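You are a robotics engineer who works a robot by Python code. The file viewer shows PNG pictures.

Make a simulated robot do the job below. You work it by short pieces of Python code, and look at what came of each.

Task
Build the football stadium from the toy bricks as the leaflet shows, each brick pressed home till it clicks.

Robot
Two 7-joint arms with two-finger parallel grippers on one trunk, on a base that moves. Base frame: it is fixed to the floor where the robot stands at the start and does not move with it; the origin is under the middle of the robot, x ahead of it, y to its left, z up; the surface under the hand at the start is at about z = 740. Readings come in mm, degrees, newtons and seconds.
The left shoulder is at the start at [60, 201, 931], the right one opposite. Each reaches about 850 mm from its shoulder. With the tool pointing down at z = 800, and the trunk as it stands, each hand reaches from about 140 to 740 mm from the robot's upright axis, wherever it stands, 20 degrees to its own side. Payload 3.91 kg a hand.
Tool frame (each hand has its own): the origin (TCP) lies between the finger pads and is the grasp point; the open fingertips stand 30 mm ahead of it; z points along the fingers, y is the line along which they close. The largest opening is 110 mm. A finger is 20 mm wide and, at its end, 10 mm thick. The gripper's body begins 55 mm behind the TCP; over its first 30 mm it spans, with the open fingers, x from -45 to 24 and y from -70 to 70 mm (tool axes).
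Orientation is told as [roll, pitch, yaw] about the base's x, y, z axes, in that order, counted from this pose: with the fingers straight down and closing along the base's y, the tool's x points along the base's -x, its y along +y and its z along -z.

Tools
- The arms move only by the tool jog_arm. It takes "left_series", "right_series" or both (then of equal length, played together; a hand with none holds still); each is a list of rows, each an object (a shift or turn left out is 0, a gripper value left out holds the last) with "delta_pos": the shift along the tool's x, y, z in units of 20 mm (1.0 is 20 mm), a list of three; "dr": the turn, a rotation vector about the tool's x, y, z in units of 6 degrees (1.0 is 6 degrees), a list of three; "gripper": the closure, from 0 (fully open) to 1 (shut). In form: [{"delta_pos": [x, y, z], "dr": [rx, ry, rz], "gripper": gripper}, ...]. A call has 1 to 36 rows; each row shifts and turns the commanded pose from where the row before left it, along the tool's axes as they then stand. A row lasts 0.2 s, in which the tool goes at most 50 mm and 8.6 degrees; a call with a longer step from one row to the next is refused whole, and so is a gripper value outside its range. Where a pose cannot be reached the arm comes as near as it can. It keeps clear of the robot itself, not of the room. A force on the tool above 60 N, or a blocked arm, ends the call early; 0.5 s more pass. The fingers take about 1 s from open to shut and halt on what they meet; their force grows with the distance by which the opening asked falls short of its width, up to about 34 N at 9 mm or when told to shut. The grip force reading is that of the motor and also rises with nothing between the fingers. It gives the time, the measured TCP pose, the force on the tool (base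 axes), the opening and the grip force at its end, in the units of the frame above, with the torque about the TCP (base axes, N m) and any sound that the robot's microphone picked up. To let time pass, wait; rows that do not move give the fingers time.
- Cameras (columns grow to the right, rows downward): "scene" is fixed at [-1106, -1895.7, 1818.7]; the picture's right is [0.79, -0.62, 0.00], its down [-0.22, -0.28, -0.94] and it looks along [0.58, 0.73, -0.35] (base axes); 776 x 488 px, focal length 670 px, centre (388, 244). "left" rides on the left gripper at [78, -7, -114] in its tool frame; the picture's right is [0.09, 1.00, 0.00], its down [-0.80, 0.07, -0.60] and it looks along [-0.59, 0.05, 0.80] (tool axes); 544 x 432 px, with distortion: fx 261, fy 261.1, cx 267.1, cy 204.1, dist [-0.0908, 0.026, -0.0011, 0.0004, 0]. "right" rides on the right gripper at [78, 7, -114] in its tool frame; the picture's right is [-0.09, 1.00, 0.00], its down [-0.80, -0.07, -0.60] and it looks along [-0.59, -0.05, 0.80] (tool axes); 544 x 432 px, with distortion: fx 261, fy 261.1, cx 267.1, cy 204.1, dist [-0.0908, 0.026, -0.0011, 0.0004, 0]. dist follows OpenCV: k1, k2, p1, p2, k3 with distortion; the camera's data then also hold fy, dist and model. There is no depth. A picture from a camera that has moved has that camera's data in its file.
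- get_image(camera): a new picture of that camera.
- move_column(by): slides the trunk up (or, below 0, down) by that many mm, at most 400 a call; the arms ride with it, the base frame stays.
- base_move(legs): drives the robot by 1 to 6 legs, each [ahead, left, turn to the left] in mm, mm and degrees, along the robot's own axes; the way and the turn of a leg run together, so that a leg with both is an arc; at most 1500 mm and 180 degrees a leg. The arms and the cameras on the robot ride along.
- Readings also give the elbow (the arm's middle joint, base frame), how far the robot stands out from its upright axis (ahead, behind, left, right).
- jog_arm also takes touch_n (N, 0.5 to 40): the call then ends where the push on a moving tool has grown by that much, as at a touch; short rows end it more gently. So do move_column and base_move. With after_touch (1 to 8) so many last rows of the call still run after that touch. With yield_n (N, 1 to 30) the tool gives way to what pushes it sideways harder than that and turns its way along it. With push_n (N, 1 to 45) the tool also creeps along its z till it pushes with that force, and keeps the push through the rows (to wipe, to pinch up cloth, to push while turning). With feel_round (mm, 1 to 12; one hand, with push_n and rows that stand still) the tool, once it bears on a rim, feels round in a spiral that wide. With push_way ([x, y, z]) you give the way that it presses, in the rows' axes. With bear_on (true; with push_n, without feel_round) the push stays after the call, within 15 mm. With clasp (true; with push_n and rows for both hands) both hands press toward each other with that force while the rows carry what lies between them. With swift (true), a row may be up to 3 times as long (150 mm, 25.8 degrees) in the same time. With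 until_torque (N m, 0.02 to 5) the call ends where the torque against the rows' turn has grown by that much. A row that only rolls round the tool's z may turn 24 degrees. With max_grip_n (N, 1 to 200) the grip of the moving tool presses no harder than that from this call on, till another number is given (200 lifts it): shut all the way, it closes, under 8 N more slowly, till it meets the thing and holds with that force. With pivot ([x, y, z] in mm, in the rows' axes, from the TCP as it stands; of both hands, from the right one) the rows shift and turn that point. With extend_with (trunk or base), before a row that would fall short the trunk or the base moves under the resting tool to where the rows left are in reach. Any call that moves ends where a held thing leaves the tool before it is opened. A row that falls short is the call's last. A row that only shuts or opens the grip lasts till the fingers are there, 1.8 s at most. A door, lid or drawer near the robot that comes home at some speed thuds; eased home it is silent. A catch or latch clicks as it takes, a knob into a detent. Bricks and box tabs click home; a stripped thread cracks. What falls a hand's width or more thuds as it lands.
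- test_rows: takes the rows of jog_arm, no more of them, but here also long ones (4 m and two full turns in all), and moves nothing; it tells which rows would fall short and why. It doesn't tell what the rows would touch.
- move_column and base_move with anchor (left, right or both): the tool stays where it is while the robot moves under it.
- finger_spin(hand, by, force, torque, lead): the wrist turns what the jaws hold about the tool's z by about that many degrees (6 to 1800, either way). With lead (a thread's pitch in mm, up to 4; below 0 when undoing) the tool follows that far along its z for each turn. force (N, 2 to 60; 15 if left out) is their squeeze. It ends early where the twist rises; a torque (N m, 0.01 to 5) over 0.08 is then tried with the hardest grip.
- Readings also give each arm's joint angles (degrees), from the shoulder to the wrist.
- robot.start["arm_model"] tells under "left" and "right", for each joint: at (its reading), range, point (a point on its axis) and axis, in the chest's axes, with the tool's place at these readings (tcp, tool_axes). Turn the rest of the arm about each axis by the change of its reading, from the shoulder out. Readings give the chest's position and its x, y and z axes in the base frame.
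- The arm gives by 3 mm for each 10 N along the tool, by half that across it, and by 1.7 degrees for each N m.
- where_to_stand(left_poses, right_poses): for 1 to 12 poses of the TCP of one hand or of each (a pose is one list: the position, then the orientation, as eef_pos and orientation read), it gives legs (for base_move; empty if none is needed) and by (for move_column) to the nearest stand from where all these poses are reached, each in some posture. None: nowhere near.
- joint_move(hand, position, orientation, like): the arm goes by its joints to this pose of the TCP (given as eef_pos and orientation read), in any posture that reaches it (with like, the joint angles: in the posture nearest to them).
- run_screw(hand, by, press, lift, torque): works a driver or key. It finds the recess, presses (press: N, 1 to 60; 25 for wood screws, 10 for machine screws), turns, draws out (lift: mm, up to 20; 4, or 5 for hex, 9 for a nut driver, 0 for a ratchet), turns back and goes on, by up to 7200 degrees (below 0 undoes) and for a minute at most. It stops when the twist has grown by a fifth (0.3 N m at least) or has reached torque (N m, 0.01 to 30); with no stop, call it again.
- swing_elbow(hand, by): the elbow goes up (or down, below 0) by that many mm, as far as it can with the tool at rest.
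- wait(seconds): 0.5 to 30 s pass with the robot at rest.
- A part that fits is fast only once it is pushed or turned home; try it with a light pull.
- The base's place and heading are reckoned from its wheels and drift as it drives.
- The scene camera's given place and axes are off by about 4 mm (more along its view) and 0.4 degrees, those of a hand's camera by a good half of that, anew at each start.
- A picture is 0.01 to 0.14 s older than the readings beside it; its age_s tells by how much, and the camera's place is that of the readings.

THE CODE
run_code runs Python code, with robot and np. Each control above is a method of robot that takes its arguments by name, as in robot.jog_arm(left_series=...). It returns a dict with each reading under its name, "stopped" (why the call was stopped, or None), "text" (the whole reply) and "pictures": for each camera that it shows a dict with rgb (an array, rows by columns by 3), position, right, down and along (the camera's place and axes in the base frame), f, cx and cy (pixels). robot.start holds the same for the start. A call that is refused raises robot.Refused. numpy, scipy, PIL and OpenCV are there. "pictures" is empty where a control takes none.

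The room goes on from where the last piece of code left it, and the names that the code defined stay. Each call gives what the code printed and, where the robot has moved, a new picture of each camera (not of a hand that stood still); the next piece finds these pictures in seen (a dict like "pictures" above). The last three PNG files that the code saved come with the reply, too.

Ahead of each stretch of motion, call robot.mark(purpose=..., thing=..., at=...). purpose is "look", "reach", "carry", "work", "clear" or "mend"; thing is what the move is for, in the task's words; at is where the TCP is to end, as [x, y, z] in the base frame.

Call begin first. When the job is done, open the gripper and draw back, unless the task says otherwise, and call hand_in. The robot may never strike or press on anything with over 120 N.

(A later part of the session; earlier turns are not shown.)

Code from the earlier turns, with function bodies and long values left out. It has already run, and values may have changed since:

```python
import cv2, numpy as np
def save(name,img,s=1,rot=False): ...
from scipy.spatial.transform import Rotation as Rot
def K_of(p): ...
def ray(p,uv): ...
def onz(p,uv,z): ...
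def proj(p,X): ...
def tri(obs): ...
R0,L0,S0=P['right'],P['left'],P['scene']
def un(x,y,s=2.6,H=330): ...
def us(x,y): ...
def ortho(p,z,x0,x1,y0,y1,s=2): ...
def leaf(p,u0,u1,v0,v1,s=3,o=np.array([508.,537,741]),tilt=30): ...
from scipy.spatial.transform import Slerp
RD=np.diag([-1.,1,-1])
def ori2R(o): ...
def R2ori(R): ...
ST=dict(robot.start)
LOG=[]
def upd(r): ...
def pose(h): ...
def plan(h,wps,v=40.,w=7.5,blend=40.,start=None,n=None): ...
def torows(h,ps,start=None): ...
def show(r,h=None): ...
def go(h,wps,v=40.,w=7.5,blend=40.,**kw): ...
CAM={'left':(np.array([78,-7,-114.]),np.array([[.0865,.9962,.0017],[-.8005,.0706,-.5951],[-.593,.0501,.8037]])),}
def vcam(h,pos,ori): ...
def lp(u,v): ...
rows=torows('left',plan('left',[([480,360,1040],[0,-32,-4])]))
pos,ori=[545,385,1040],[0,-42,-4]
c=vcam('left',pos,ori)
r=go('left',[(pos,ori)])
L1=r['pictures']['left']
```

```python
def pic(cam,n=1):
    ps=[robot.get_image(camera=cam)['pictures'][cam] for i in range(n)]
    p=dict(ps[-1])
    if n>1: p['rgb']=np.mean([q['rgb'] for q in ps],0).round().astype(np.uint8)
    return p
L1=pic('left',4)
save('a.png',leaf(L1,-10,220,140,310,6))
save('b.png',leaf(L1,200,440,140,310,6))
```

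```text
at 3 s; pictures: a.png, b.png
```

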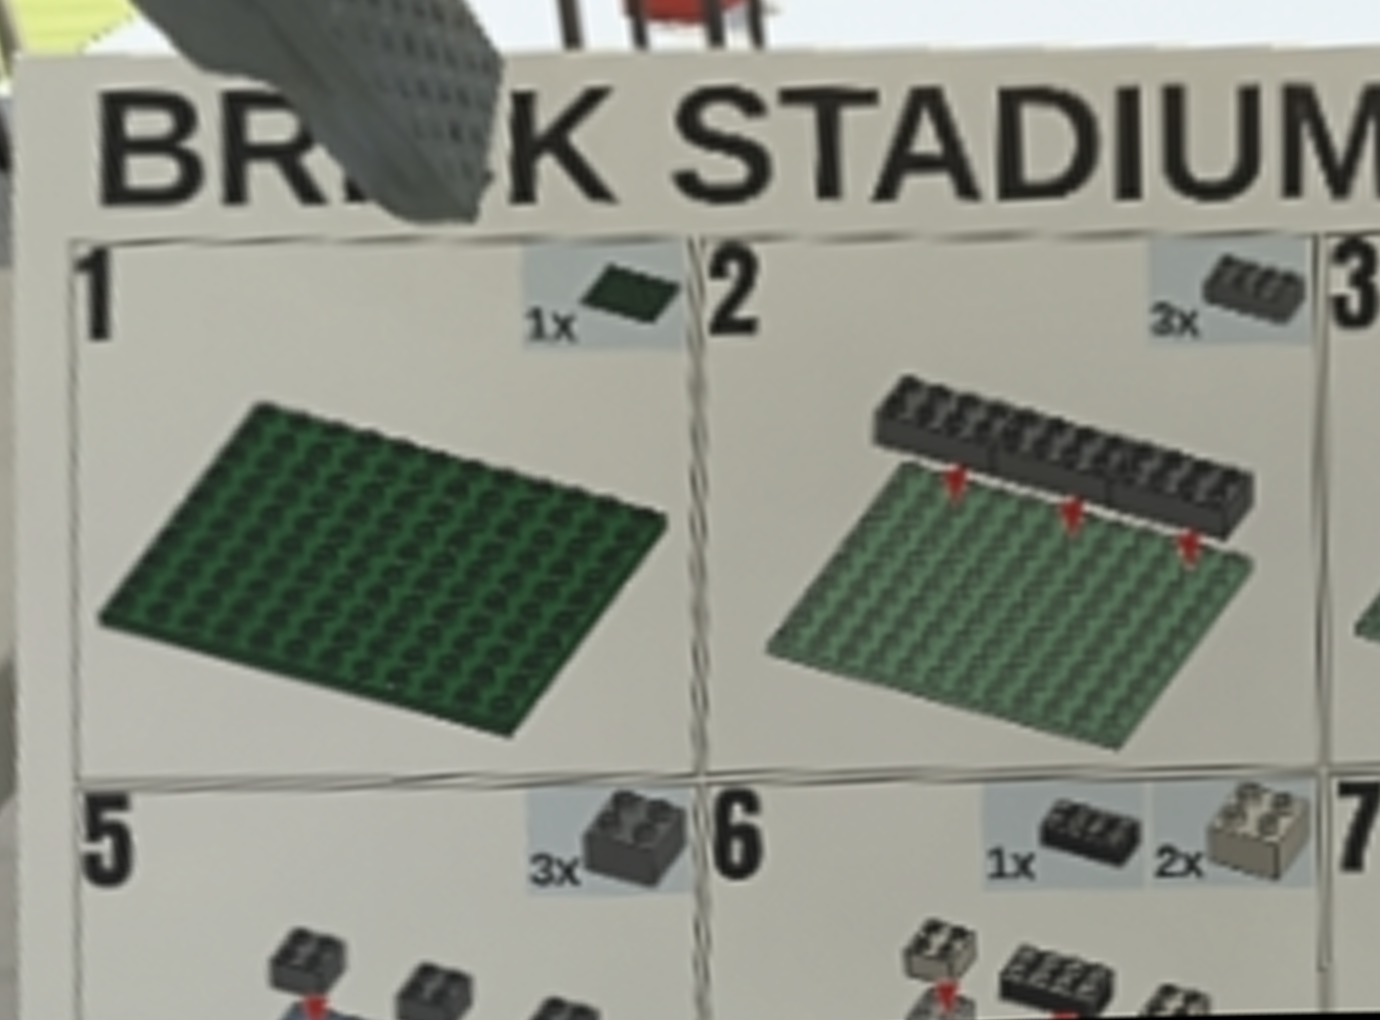

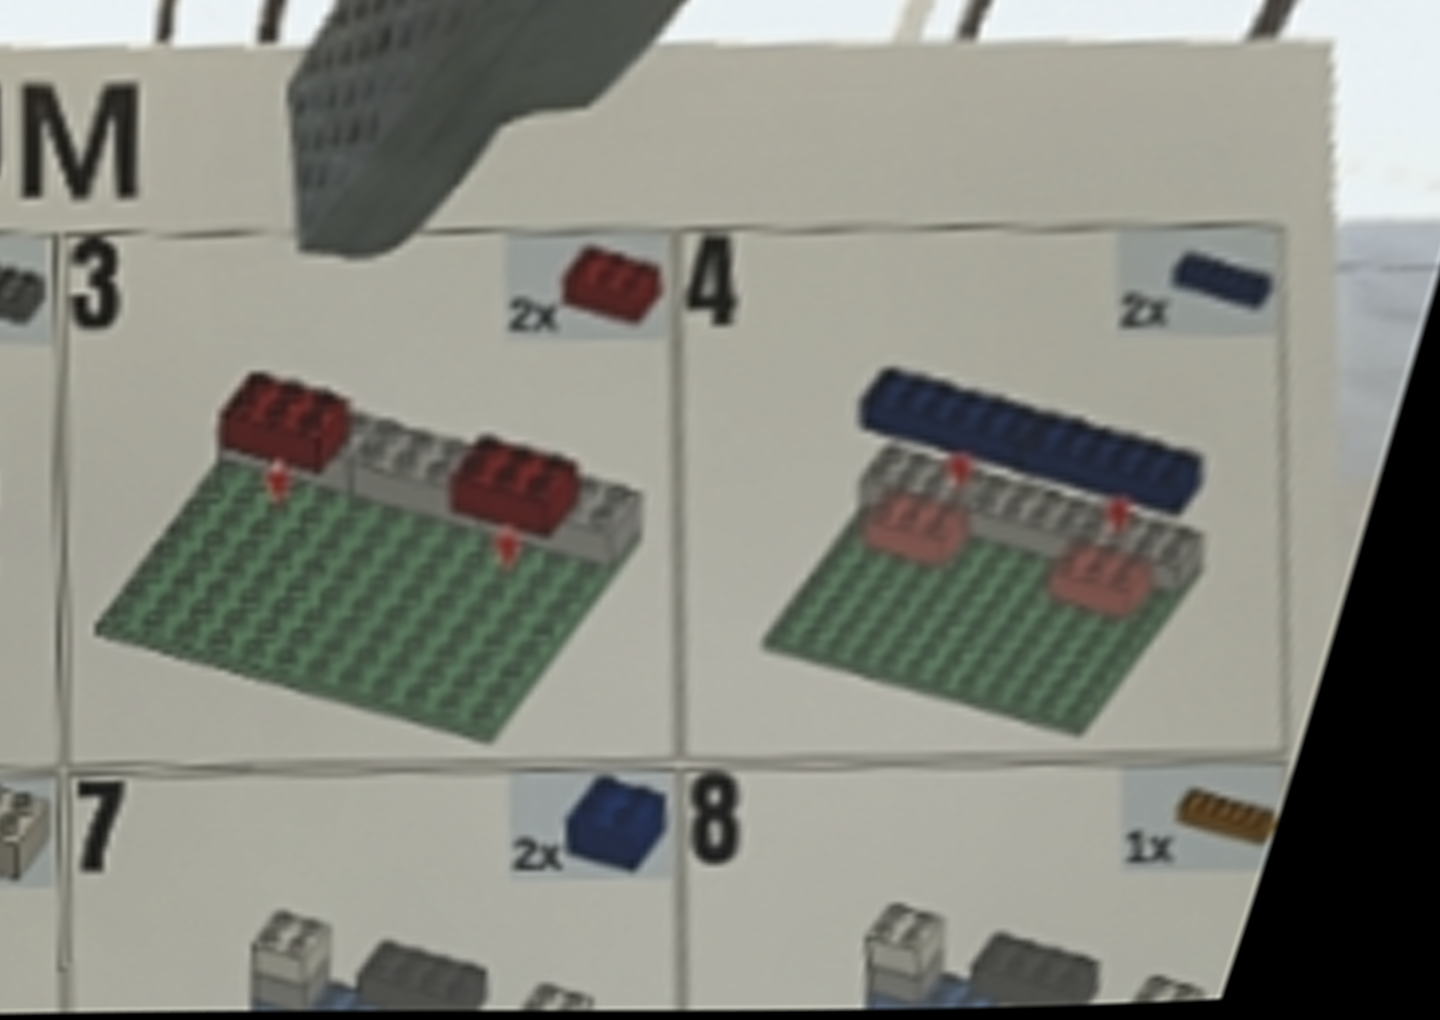

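```python
S1=pic('scene',4)
save('a.png',S1['rgb'][180:488,215:470],4)
def ony(p,uv,y):
    d=ray(p,uv); t=(y-p['position'][1])/d[:,1]; return p['position']+d*t[:,None]
for y in (-210,-230,-250): print(ony(S1,[(371,333),(370,312),(307,358),(306,335)],y))
print('legs',onz(S1,[(399,353),(388,332),(318,383),(541,488)],0))
print('base',onz(S1,[(384,430),(378,448),(340,466),(270,472)],230))
print('table',onz(S1,[(676,322),(557,390),(308,228)],740))
for lp_,rp_ in [([[840,280,775,0,0,0],[850,420,775,0,0,0]],None),([[840,280,775,0,0,0],[480,0,775,0,0,90],[368,0,775,0,0,90]],[[780,140,775,0,0,0],[480,0,775,0,0,90],[368,0,775,0,0,90]])]:
    kw={'left_poses':lp_}
    if rp_: kw['right_poses']=rp_
    print(robot.where_to_stand(**kw)['text'])
```

```text
[[ 144.3 -210.   690.1]
 [ 140.9 -210.   773.4]
 [-119.4 -210.   685.1]
 [-118.9 -210.   770.4]]
[[ 129.5 -230.   703.5]
 [ 126.1 -230.   785.8]
 [-131.1 -230.   698.5]
 [-130.7 -230.   782.8]]
[[ 114.7 -250.   716.9]
 [ 111.3 -250.   798.2]
 [-142.8 -250.   712. ]
 [-142.4 -250.   795.3]]
legs [[ 892.3  548.3    0. ]
 [ 992.1  770.5    0. ]
 [ 391.7  568.3    0. ]
 [ 670.8 -604.8    0. ]]
base [[ 223.1 -181.7  230. ]
 [ 138.7 -253.9  230. ]
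 [ -29.2 -250.   230. ]
 [-241.3 -123.7  230. ]]
table [[ 971.  -876.5  740. ]
 [ 304.6 -892.1  740. ]
 [ 488.5  758.7  740. ]]
legs: [[300.0, 75.0, 0.0]]
by: 100.0
legs: [[225.0, 75.0, 0.0]]
by: -100.0
at 3 s; pictures: scene, a.png
```

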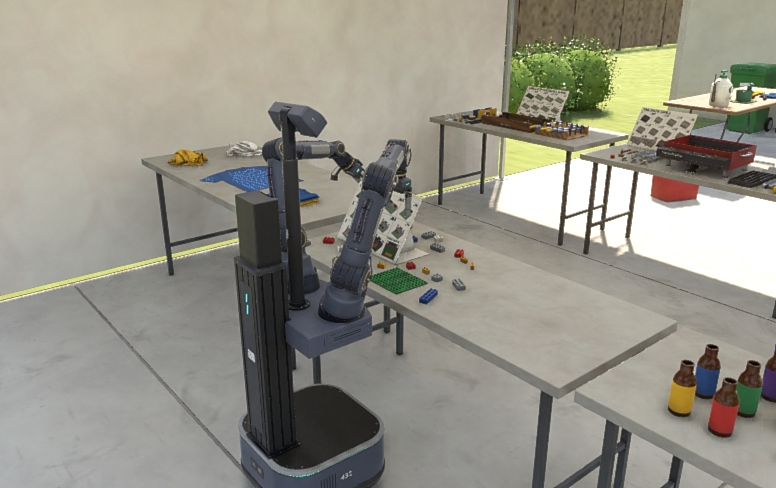

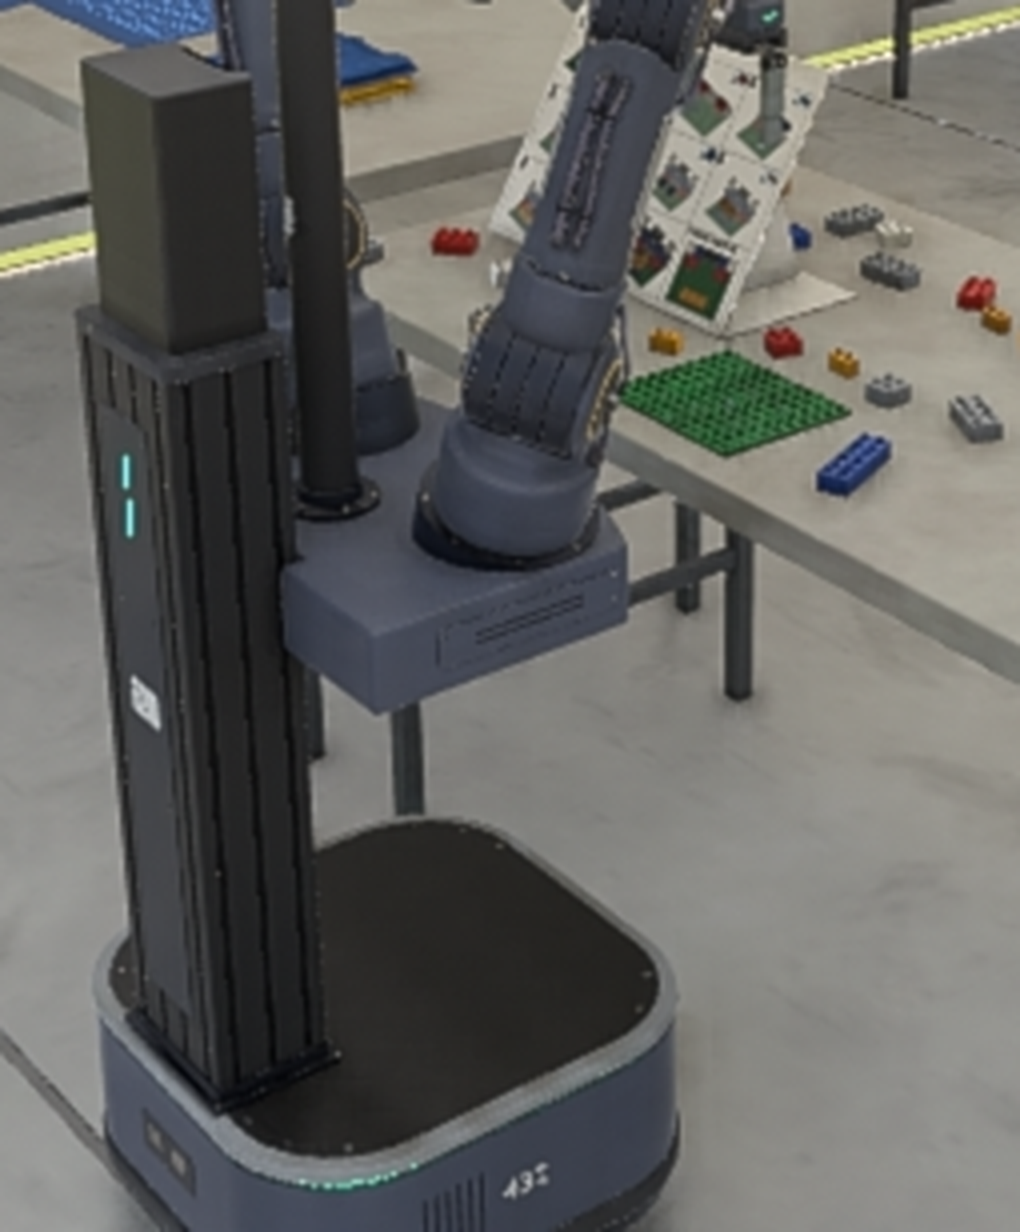

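```python
from scipy.optimize import least_squares
AM=robot.start['arm_model']
def fk(h,q,chest):
    m=AM[h]; R=np.eye(3); t=np.zeros(3); pts=[]
    for i in range(7):
        a=np.array(m['axis'][i]); a=a/np.linalg.norm(a); p=np.array(m['point'][i])
        pts.append(R@p+t+chest)
        Ri=Rot.from_rotvec(a*np.radians(q[i]-m['at'][i])).as_matrix()
        t=R@(p-Ri@p)+t; R=R@Ri
    return R@np.array(m['tcp'])+t+chest,R@np.array(m['tool_axes']).T,np.array(pts)
def ik(h,pos,ori,chest,q0=None,up=0.02):
    m=AM[h]; lo,hi=np.array(m['range']).T; Rt=ori2R(ori)
    q0=np.array(m['at'] if q0 is None else q0)
    def f(q,up):
        p,R,pts=fk(h,q,chest)
        return np.r_[p-pos,200*Rot.from_matrix(R.T@Rt).as_rotvec(),up*(pts[3][2]-chest[2]-340)]
    s=least_squares(f,np.clip(q0,lo+3,hi-3),bounds=(lo+2,hi-2),args=(up,))
    p,R,pts=fk(h,s.x,chest); return s.x,np.linalg.norm(s.fun[:6]),pts
TOP=np.array([[658.,y,1001] for y in np.linspace(115,537,60)])
def clear_top(pts):
    a,b=pts[3],pts[5]; t=np.clip((TOP-a)@(b-a)/((b-a)@(b-a)),0,1)
    return np.linalg.norm(TOP-(a+t[:,None]*(b-a)),axis=1).min()
print(fk('left',ST['left_joint angles'],np.array(ST['chest position']))[0],ST['left_eef_pos'])
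# scene bias from things seen by the right camera
for uv,ref in [(us(605,522),(545,54)),(us(679,547),(557,-23)),(us(735,582),(546,-102)),(us(845,614),(566,-202))]:
    print(onz(S1,[uv],759)[0,:2]-ref)
for base in ([200,60,215],[220,80,215],[240,100,215]):
    ch=np.array([base[0],base[1],931+base[2]]); print(base)
    for h,pos,ori in [('left',[850,285,780],[0,0,0]),('left',[765,285,780],[0,0,0]),('left',[850,420,780],[0,0,0]),('right',[775,135,780],[0,0,0]),('right',[855,225,780],[0,0,0]),('right',[480,52,785],[0,0,90]),('left',[480,52,785],[0,0,-90]),('right',[480,-75,785],[0,0,90])]:
        q,e,pts=ik(h,np.array(pos,float),ori,ch); print('  ',h,pos,ori[2],round(e,1),q.round(0),pts[3].round(0),round(clear_top(pts)))
```

```text
[ 541.7  382.5 1043.9] [544.3, 384.1, 1041.6]
[10.6 10.5]
[11.7  9.4]
[10.5  7. ]
[15.7  7.8]
[200, 60, 215]
   left [850, 285, 780] 0 0.3 [  1.  86. -20.  39.   0.  55.  -2.] [ 596.  275. 1166.] 98
   left [765, 285, 780] 0 0.1 [ -3.  74. -21.  70.   0.  36.  -3.] [ 583.  276. 1239.] 78
   left [850, 420, 780] 0 0.4 [ 15.  87. -19.  26.   0.  61. -15.] [ 585.  349. 1134.] 80
   right [775, 135, 780] 0 0.2 [-28.  95. -18.  42.   0.  53.  28.] [ 555.   17. 1173.] 67
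   right [855, 225, 780] 0 49.5 [-26. 112. -19.   4.   0.  64.  32.] [ 540.   31. 1076.] 34
   right [480, 52, 785] 90 0.1 [-47.  77. -15. 118.  -0.  -1. -48.] [ 484.   56. 1302.] 189
   left [480, 52, 785] -90 0.1 [-48.  77. -15. 117.   0.   1. -47.] [ 477.   55. 1302.] 189
   right [480, -75, 785] 90 0.1 [ -20.   70.  -16.  129. -162.   14.   86.] [ 557.  -80. 1293.] 255
[220, 80, 215]
   left [850, 285, 780] 0 0.2 [ -2.  83. -20.  48.   0.  49.  -0.] [ 614.  283. 1189.] 113
   left [765, 285, 780] 0 0.1 [ -6.  73. -21.  76.   0.  32.  -1.] [ 600.  284. 1250.] 82
   left [850, 420, 780] 0 0.3 [ 12.  82. -20.  41.   0.  53. -14.] [ 606.  361. 1171.] 104
   right [775, 135, 780] 0 0.2 [-29.  90. -18.  53.   0.  46.  27.] [ 575.   31. 1201.] 76
   right [855, 225, 780] 0 30.2 [-26. 112. -19.   4.   0.  68.  31.] [ 562.   48. 1076.] 40
   right [480, 52, 785] 90 0.1 [-46.  77. -15. 123.  -0.  -6. -49.] [ 506.   75. 1300.] 187
   left [480, 52, 785] -90 0.1 [-53.  78. -13. 117.   1.   1. -42.] [ 477.   56. 1302.] 189
   right [480, -75, 785] 90 0.1 [ -14.   70.  -15.  133. -162.   20.   82.] [ 586.  -91. 1283.] 253
[240, 100, 215]
   left [850, 285, 780] 0 0.2 [ -5.  81. -20.  56.   0.  45.   2.] [ 631.  291. 1207.] 125
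   left [765, 285, 780] 0 0.1 [ -9.  72. -21.  81.   0.  28.   2.] [ 617.  290. 1260.] 87
   left [850, 420, 780] 0 0.2 [  9.  78. -20.  51.   0.  47. -12.] [ 625.  371. 1196.] 120
   right [775, 135, 780] 0 0.1 [-29.  86. -18.  63.   0.  40.  26.] [ 593.   45. 1222.] 83
   right [855, 225, 780] 0 11.1 [-25. 112. -19.   4.   0.  71.  30.] [ 583.   65. 1074.] 46
   right [480, 52, 785] 90 0.1 [-46.  78. -16. 128.  -0. -12. -50.] [ 530.   94. 1295.] 183
   left [480, 52, 785] -90 0.1 [-58.  79. -12. 116.   1.   1. -37.] [ 475.   58. 1302.] 189
   right [480, -75, 785] 90 0.1 [  -7.   69.  -13.  137. -162.   26.   76.] [ 613. -109. 1271.] 252
at 3 s; pictures: none, as the robot has not moved
```

```python
def G(w): return float(np.clip(1-w/110.,0,1))
pos=[566,-202,825]
robot.mark(purpose='reach',thing='grey 2x4 brick',at=[566,-202,778])
r=go('right',[([556,-195,880],[0,0,62],G(62)),(pos,[0,0,69],G(62))])
R1=pic('right',4)
save('a.png',R1['rgb'][0:260,100:440],4,True)
save('b.png',ortho(R1,763.7,510,620,-260,-140,9))
```

```text
right pos [563.7, -203.2, 821.4] ori [0.0, 0.2, 69.3] F [0.5, -0.3, 0.0] M [0.0, 0.02, -0.01] w 61.9 gf 0.1 elb [294.8, -286.5, 1162.1]
t 6.2 stopped: None []
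at 6 s; pictures: scene, right, a.png, b.png
```

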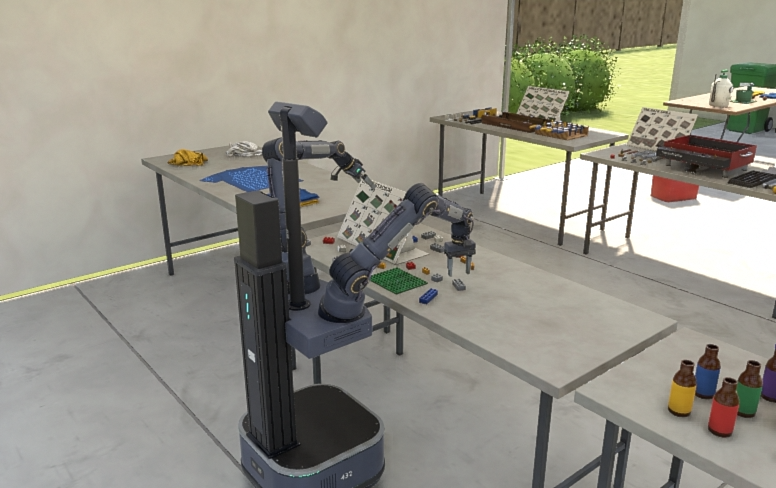

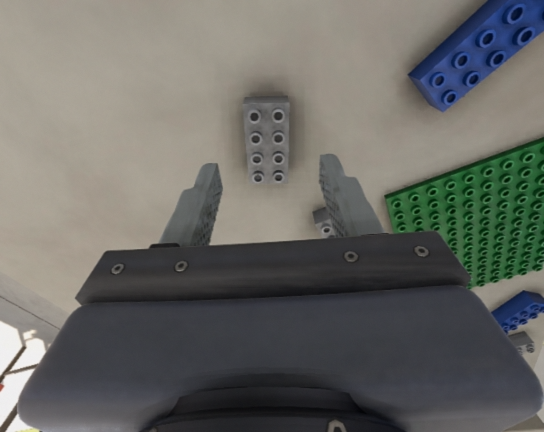

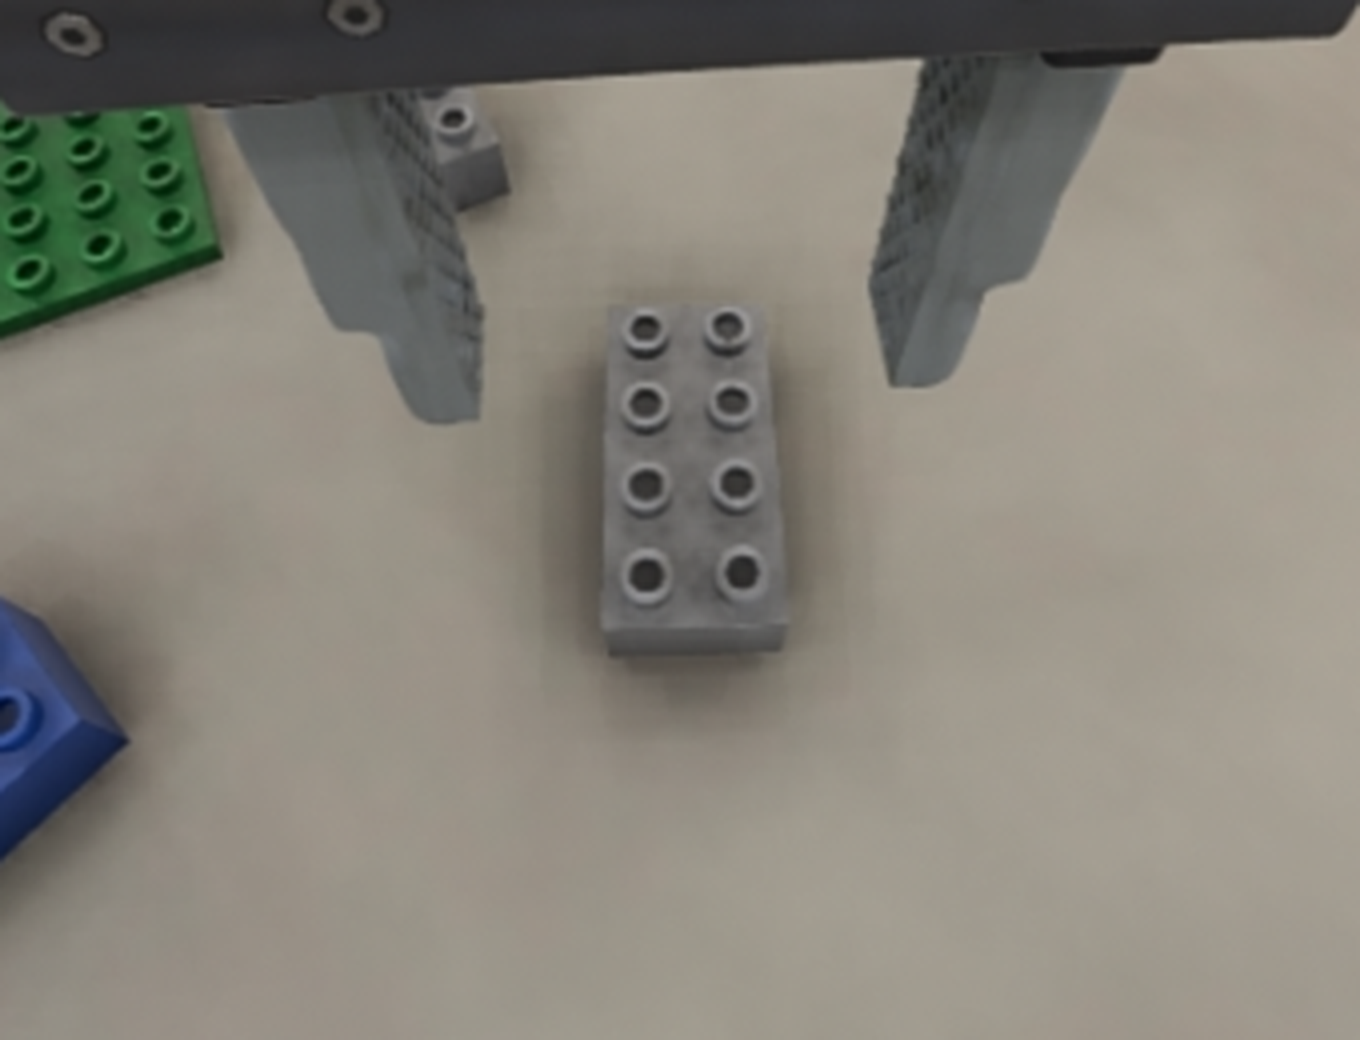

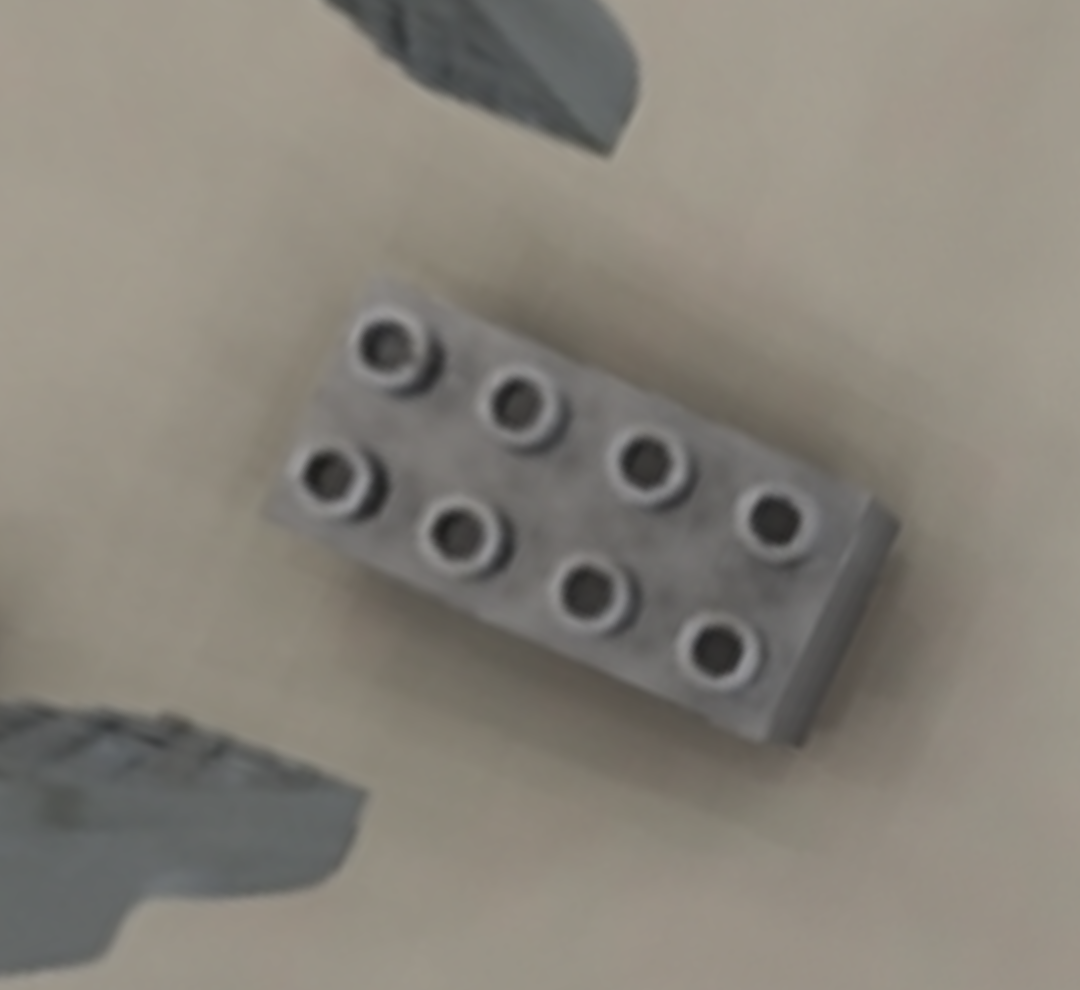

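```python
from scipy import ndimage as ndi
def lum(p):
    a=p['rgb'].astype(np.float32); return np.log(a.mean(2)*0.6+a.max(2)*0.4+8)
def ringk(s):
    n=int(6.4*s); y,x=np.mgrid[-n:n+1,-n:n+1]/s; r=np.hypot(x,y)
    g=lambda m,sg: np.exp(-(r-m)**2/(2*sg*sg))
    a=g(3.85,.45);b=g(2.1,.55);c=g(5.5,.4)
    return (a/a.sum()-0.7*b/b.sum()-0.3*c/c.sum()).astype(np.float32)
SS=5; RK=ringk(SS)
def studs(p,C,search=2.5,R=np.eye(3)):
    """refine stud-top centres C (n,3) in their plane; returns pixel places and scores"""
    I=lum(p); n=RK.shape[0]//2+int(search*SS); b,a=np.mgrid[-n:n+1,-n:n+1]/SS
    out=[];sc=[]
    for c in np.asarray(C,float):
        W=c+a[...,None]*R[:,0]+b[...,None]*R[:,1]
        uv=proj(p,W.reshape(-1,3)).reshape(a.shape+(2,)).astype(np.float32)
        if uv[...,0].min()<0 or uv[...,1].min()<0 or uv[...,0].max()>543 or uv[...,1].max()>431:
            out.append([np.nan]*2);sc.append(-1);continue
        im=cv2.remap(I,uv[...,0],uv[...,1],cv2.INTER_CUBIC)
        m=cv2.matchTemplate(im,RK,cv2.TM_CCORR); i,j=np.unravel_index(m.argmax(),m.shape)
        if min(i,j)==0 or max(i,j)==m.shape[0]-1: out.append([np.nan]*2);sc.append(-1);continue
        di=.5*(m[i-1,j]-m[i+1,j])/(m[i-1,j]-2*m[i,j]+m[i+1,j]); dj=.5*(m[i,j-1]-m[i,j+1])/(m[i,j-1]-2*m[i,j]+m[i,j+1])
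        h=m.shape[0]//2
        out.append(proj(p,c+(j+dj-h)/SS*R[:,0]+(i+di-h)/SS*R[:,1])[0]); sc.append(m[i,j])
    return np.array(out),np.array(sc)
def grid(nl,nw): return np.array([[(i-(nl-1)/2)*16,(j-(nw-1)/2)*16,0.] for i in range(nl) for j in range(nw)])
def Rz(d): return Rot.from_euler('z',d,degrees=True).as_matrix()
def fit(p,M,x,free='xya',search=2.5,minsc=0.05,it=2,quiet=False,R0_=np.eye(3),scale=1.):
    """M model stud tops, x=[x,y,z,yaw,(rx,ry)]"""
    x=np.r_[np.array(x,float),np.zeros(6-len(x))]; idx=['xyzaij'.index(c) for c in free]
    RR=lambda x: Rot.from_euler('xy',x[4:6],degrees=True).as_matrix()@Rz(x[3])
    W=lambda x: (M*scale)@RR(x).T+x[:3]
    for k in range(it):
        uv,sc=studs(p,W(x),search if k==0 else 1.6,RR(x)); ok=sc>minsc
        if ok.sum()<2: print('fit failed',sc); return x,None
        def f(v):
            y=x.copy(); y[idx]=v; return (proj(p,W(y)[ok])-uv[ok]).ravel()
        s=least_squares(f,x[idx],loss='soft_l1',f_scale=0.25); x[idx]=s.x
    e=np.linalg.norm(s.fun.reshape(-1,2),axis=1)
    if not quiet: print('fit',np.round(x,2).tolist(),'n',ok.sum(),'/',len(M),'med px',round(float(np.median(e)),2),'max',round(float(e.max()),2),'sc',round(float(np.median(sc[ok])),2))
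    return x,dict(uv=uv,ok=ok,W=W(x),e=e,sc=sc)
def coarse(p,M,x,rad=12,arange=15,s=2):
    """search place and heading of a stud pattern on the plane z=x[2]"""
    I=lum(p); n=int((rad+np.abs(M).max()*1.5+8)*s); a,b=np.mgrid[-n:n+1,-n:n+1]/s
    W=np.stack([x[0]+a,x[1]+b,np.full_like(a,x[2])],-1)
    uv=proj(p,W.reshape(-1,3)).reshape(a.shape+(2,)).astype(np.float32)
    m=cv2.filter2D(cv2.remap(I,uv[...,0],uv[...,1],cv2.INTER_CUBIC,borderMode=cv2.BORDER_REPLICATE),-1,ringk(s))
    m=np.clip(m,-.1,.25)
    da,db=np.mgrid[-rad*s:rad*s+1,-rad*s:rad*s+1]; best=(-9,)
    for ang in np.arange(x[3]-arange,x[3]+arange+.1,1.5):
        Q=M@Rz(ang).T*s+n
        t=sum(ndi.map_coordinates(m,[q[0]+da,q[1]+db],order=1) for q in Q)/len(Q)
        i=np.unravel_index(t.argmax(),t.shape)
        if t[i]>best[0]: best=(t[i],x[0]+da[i]/s,x[1]+db[i]/s,ang)
    return np.array([best[1],best[2],x[2],best[3]])
x=coarse(R1,grid(4,2),[564,-201,763.7,66]); print(x)
for fr in ('xya','xyza'): xb,ib=fit(R1,grid(4,2),x,fr)
x0=coarse(R0,grid(4,2),[564,-201,763.7,66]); xb0,ib0=fit(R0,grid(4,2),x0,'xya')
print('tri',tri([(R0,proj(R0,xb0[:3])[0]),(R1,proj(R1,xb[:3])[0])]))
PM=grid(10,12)
xp,ip=fit(R0,PM,[416,-12,748,0],'xyza',minsc=0.02)
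xp,ip=fit(R0,PM,xp,'xyzaij',minsc=0.02)
def vis(p,W,margin=4):
    uv=proj(p,W); return (uv[:,1]<228)&(uv[:,1]>8)&(uv[:,0]>8)&(uv[:,0]<535)
m=vis(R1,PM+xp[:3]); xq,iq=fit(R1,PM[m],xp[:4],'xyza',search=4); xq,iq=fit(R1,PM[m],xq,'xyzaij')
print(R1['position'],pose('right')[1].T@(R1['position']-pose('right')[0]))
```

```text
[ 564.5 -201.   763.7   66. ]
fit [564.7, -201.21, 763.7, 65.87, 0.0, 0.0] n 8 / 8 med px 0.33 max 0.48 sc 0.52
fit [565.12, -200.34, 761.43, 65.88, 0.0, 0.0] n 8 / 8 med px 0.06 max 0.13 sc 0.53
fit [568.63, -203.65, 763.7, 65.99, 0.0, 0.0] n 8 / 8 med px 0.07 max 0.21 sc 0.11
tri (array([ 564.7, -202.5,  768.2]), [array([-0.3, -0.4]), array([-0.7,  1.3])])
fit [416.77, -11.5, 748.89, 0.02, 0.0, 0.0] n 120 / 120 med px 0.18 max 0.52 sc 0.11
fit [416.75, -11.48, 748.99, -0.02, -0.25, -0.02] n 120 / 120 med px 0.19 max 0.49 sc 0.11
fit failed [-1.  -1.  -1.  -1.  -1.  -1.  -1.  -1.   0.3 -1.  -1.  -1.  -1.  -1.
 -1.  -1.  -1.  -1.  -1.  -1.  -1.  -1.  -1.  -1.  -1.  -1.  -1.  -1.
 -1.  -1.  -1.  -1.  -1.  -1.  -1.  -1.  -1.  -1.  -1. ]
fit [414.99, -9.64, 746.45, -0.01, 0.26, 0.43] n 22 / 39 med px 0.37 max 1.35 sc 0.21
[ 530.5 -271.8  935.9] [  76.3    6.8 -114.2]
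at 6 s; pictures: none, as the robot has not moved
```

```python
r=robot.get_image(camera='right'); print(r['text'])
def toolcam(h,p):
    """the picture with the camera's nominal place in the tool frame"""
    q=dict(p); q['position']=np.array([78.,7 if h=='right' else -7,-114]); 
    sg=-1 if h=='right' else 1
    A=np.array([[sg*.0865,.9962,0],[-.8008,sg*.0695,-.5949],[-.5927,sg*.0515,.8038]])
    U,_,Vt=np.linalg.svd(A); A=U@Vt
    q['right'],q['down'],q['along']=A; return q
T=toolcam('right',R1)
f=lambda x,y:(439-((x+.5)/4-.5),259-((y+.5)/4-.5))
print(onz(T,[f(479,419),f(893,386),f(483,310),f(869,285)],30))
T0=toolcam('right',R0); print(onz(T0,[un(480,462),un(948,424),un(488,392),un(925,358)],30))
T0=toolcam('left',L0); print(onz(T0,[un(478,434),un(970,476),un(500,368),un(948,412)],30))
save('a.png',R1['rgb'][140:200,180:360],8,True)
```

```text
taken
[[  6.2  32.7  30. ]
 [  6.1 -30.9  30. ]
 [-13.2  32.6  30. ]
 [-12.6 -30.6  30. ]]
[[  6.3  56.4  30. ]
 [  6.  -54.9  30. ]
 [-12.7  56.6  30. ]
 [-13.3 -54.3  30. ]]
[[  8.8  56.6  30. ]
 [  9.7 -59.2  30. ]
 [-10.   56.4  30. ]
 [ -6.9 -55.9  30. ]]
at 6 s; pictures: a.png
```

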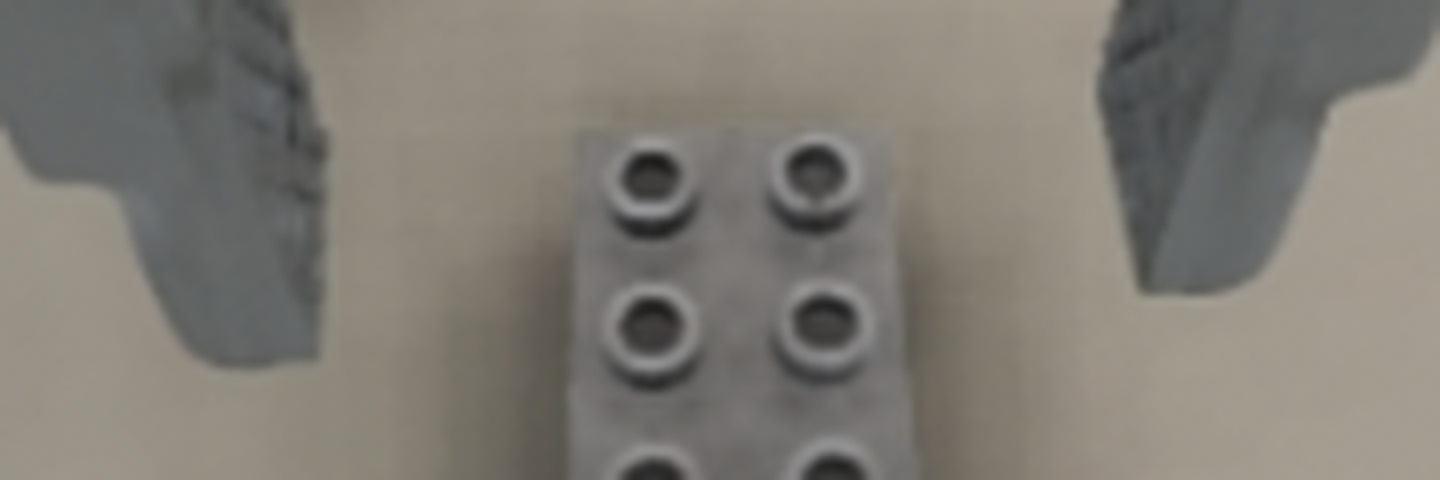

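```python
CORR={'right':np.array([-2.5,0.9,-1.5]),'left':np.array([0.,0,0])}
def hcam(h,p):
    t,R=pose(h); q=toolcam(h,p)
    q['position']=t+R@(q['position']-CORR[h])
    for k in('right','down','along'): q[k]=R@q[k]
    return q
def look(h,n=3): return hcam(h,pic(h,n))
def grasp(h,pos,yaw,pre=None,v=22):
    rows=torows(h,plan(h,(pre or [])+[(pos,[0,0,yaw])],v=v,blend=12))+[{'gripper':1.0}]
    r=upd(robot.jog_arm(**{h+'_series':rows})); show(r,h); return r
c=hcam('right',R1); xb,ib=fit(c,grid(4,2),[565,-201,762,66],'xyza')
g=np.r_[xb[:2],xb[2]+15.3]; print(g)
r=grasp('right',g,xb[3])
Rg=look('right'); save('a.png',Rg['rgb'][40:250,150:400],5,True)
xh,ih=fit(Rg,grid(4,2),xb,'xyza')
```

```text
fit failed [-1.  0. -1. -1. -1. -1. -1. -1.]
[ 565.  -201.   777.3]
right pos [567.2, -199.1, 781.3] ori [0.1, -0.2, 65.6] F [0.5, 0.7, 1.8] M [0.03, -0.03, -0.01] w 30.4 gf 34.1 elb [308.7, -283.1, 1145.7]
t 8.3 stopped: None []
fit failed [-1 -1 -1 -1 -1 -1 -1 -1]
at 8 s; pictures: scene, right, a.png
```

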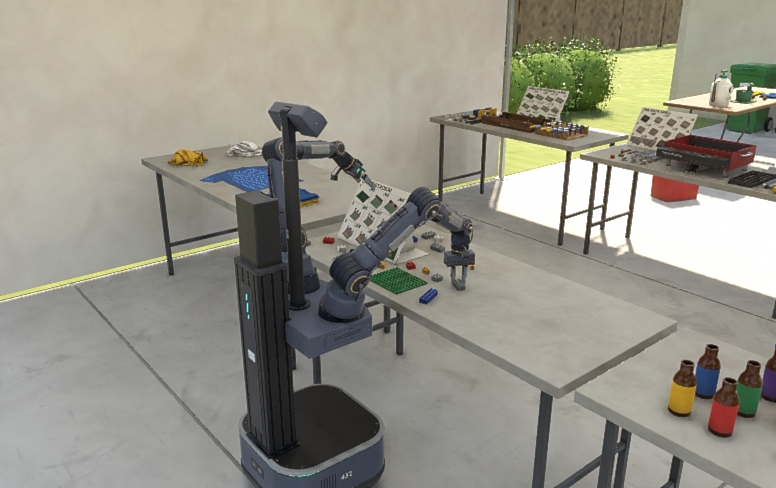

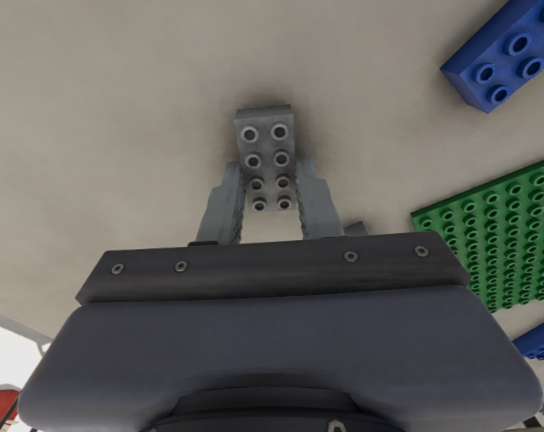

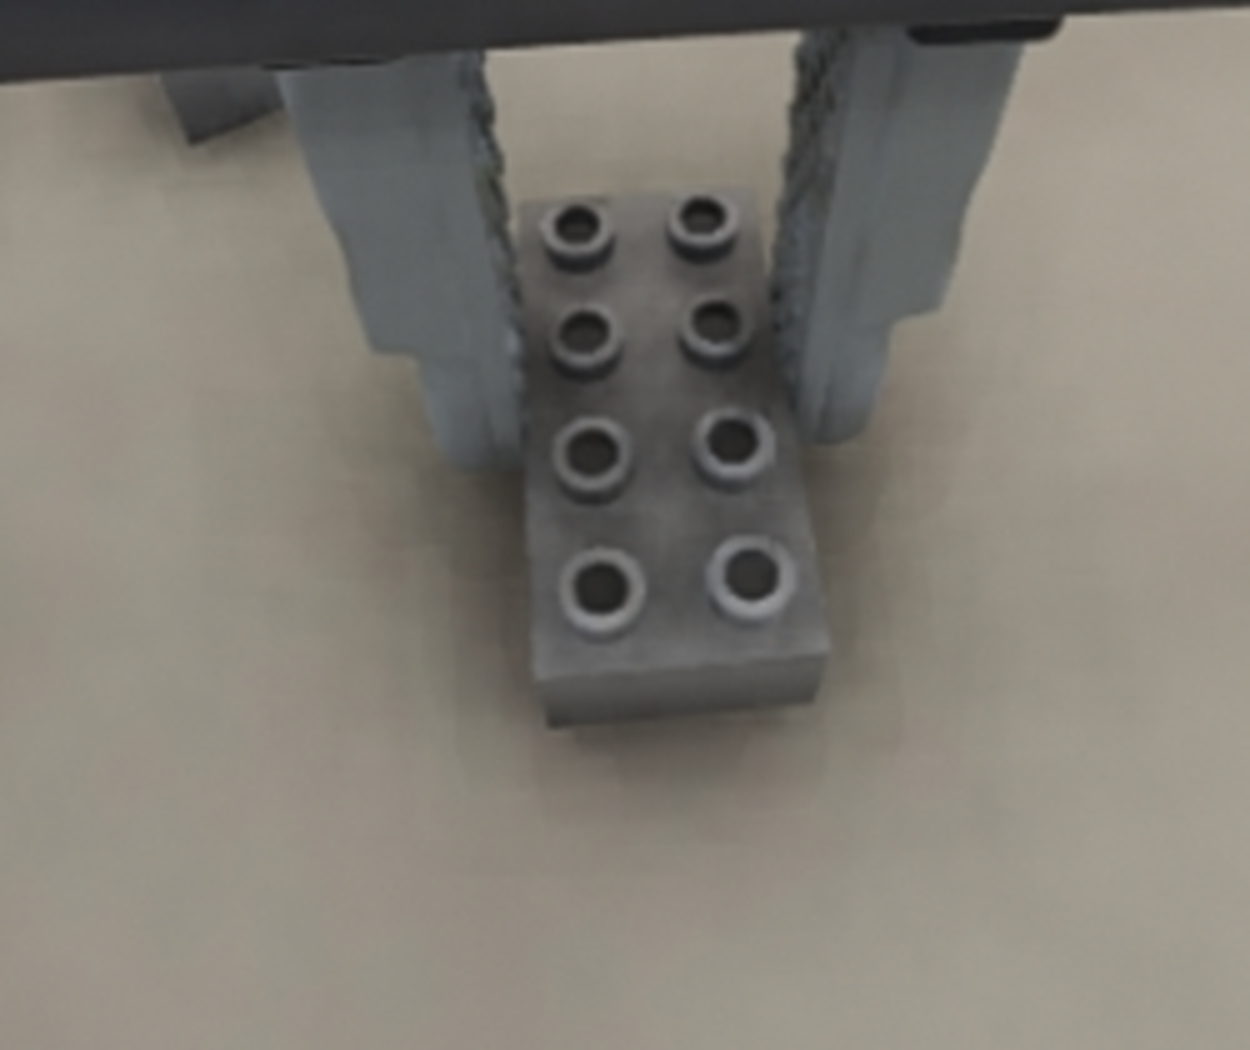

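```python
def locate(p,nl,nw,x,rad=12,arange=15,free='xyza',quiet=False):
    M=grid(nl,nw); x=coarse(p,M,x,rad,arange); x,i=fit(p,M,x,free,it=3,quiet=quiet,minsc=0.03)
    if i is None or i['ok'].sum()<0.7*len(M) or np.median(i['e'])>0.6: raise RuntimeError('bad fit')
    return x,i
xh,ih=locate(Rg,4,2,[567,-198,764,66])
t,R=pose('right'); print('in tool',R.T@(xh[:3]-t),xh[3]-ST['right_orientation'][2])
x1,_=fit(Rg,grid(4,2),xh,'xyzaij')
xb,ib=locate(c,4,2,[565,-201,762,66])
Rg_raw=pic('right'); print(Rg_raw['position'],Rg['position'],ST['chest position'],LOG[-2]['chest position'])
xb,ib=locate(Rg_raw,4,2,[565,-201,762,66])
m=vis(Rg,PM+xp[:3]); 
for q in (Rg,c):
    m=vis(q,PM+xp[:3]); xq=coarse(q,PM[m],[416,-10,748,0],6,1.5); xq,iq=fit(q,PM[m],xq,'xyza',it=3)
print(LOG[-1]['text'])
```

```text
fit [564.84, -203.79, 761.08, 65.84, 0.0, 0.0] n 8 / 8 med px 0.04 max 0.09 sc 0.59
in tool [ 5.3  0.2 20.2] 0.2370700586209864
fit [564.88, -203.72, 760.93, 65.84, 0.14, -0.07] n 8 / 8 med px 0.04 max 0.07 sc 0.6
fit [564.15, -204.75, 759.44, 66.03, 0.0, 0.0] n 8 / 8 med px 0.07 max 0.13 sc 0.53
[ 528.6 -267.7  893.4] [ 528.4 -270.3  893.5] [1.2, 0.4, 930.9] [1.2, 0.4, 930.9]
fit [565.08, -201.31, 760.79, 65.67, 0.0, 0.0] n 8 / 8 med px 0.04 max 0.08 sc 0.6
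fit [412.21, -11.42, 748.17, 0.11, 0.0, 0.0] n 9 / 13 med px 0.04 max 0.09 sc 0.65
fit [410.77, -12.61, 747.33, 0.1, 0.0, 0.0] n 32 / 34 med px 0.06 max 0.2 sc 0.54
time: 8.3
left_eef_pos: [543.8, 384.1, 1041.8]
left_orientation: [0.1, -41.9, -4.3]
left_contact_force: [0.1, 0.4, 1.0]
left_moment: [-0.02, -0.01, 0.01]
left_width: 110.1
left_grip_force: 0.1
left_joint angles: [14.9, 7.6, 0.5, 86.3, -3.4, 41.8, -24.7]
left_elbow: [102.8, 326.5, 1241.6]
right_eef_pos: [567.2, -199.1, 781.3]
right_orientation: [0.1, -0.2, 65.6]
right_contact_force: [0.5, 0.7, 1.8]
right_moment: [0.03, -0.03, -0.01]
right_width: 30.4
right_grip_force: 34.1
right_joint angles: [0.4, 47.5, 4.4, 77.0, -27.0, 59.5, -48.3]
right_elbow: [308.7, -283.1, 1145.7]
right joints allow a turn about the tool's z of: [270.0, -140.0]
trunk travel left (down, up): [-375.0, 215.0]
robot x, y, heading: [1.7, -3.4, -0.0]
stands out: [628.0, 287.0, 457.0, 350.0]
chest position: [1.2, 0.4, 930.9]
chest axes: [[1.0, 0.0, -0.002], [0.0, 1.0, -0.0004], [0.002, 0.0004, 1.0]]
at 8 s; pictures: none, as the robot has not moved
```

```python
robot.mark(purpose='carry',thing='grey 2x4 brick',at=[477,-71,787])
r=go('right',[([563,-193,830],[0,0,68]),([480,-75,835],[0,0,90]),([477,-71,808],[0,0,90])],v=35,blend=25)
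H1=look('right'); save('a.png',H1['rgb'][0:250,100:500],3.5,True)
t,R=pose('right')
xh,ih=locate(H1,4,2,np.r_[t+R@[5.3,.2,20.2],90],3,3); print('in tool',R.T@(xh[:3]-t))
m=vis(H1,PM+xp[:3]); xq=coarse(H1,PM[m],[413,-11,748,0],6,1.5); xq,iq=fit(H1,PM[m],xq,'xyza',it=3,minsc=.25)
x2,iq=fit(H1,PM[m],xq,'xyzaij',it=3,minsc=.25)
```

```text
right pos [474.7, -73.4, 808.2] ori [-0.3, -0.2, 90.3] F [-0.9, -0.5, 0.4] M [-0.02, 0.02, 0.03] w 30.4 gf 34.1 elb [276.8, -241.9, 1186.9]
t 10.7 stopped: None []
fit [474.69, -78.71, 787.86, 90.39, 0.0, 0.0] n 8 / 8 med px 0.08 max 0.13 sc 0.56
in tool [ 5.4  0.1 20.3]
fit [410.86, -12.03, 746.9, 0.11, 0.0, 0.0] n 49 / 70 med px 0.07 max 0.29 sc 0.58
fit [410.88, -12.05, 746.92, 0.11, -0.07, -0.04] n 49 / 70 med px 0.08 max 0.26 sc 0.58
at 11 s; pictures: scene, right, a.png
```

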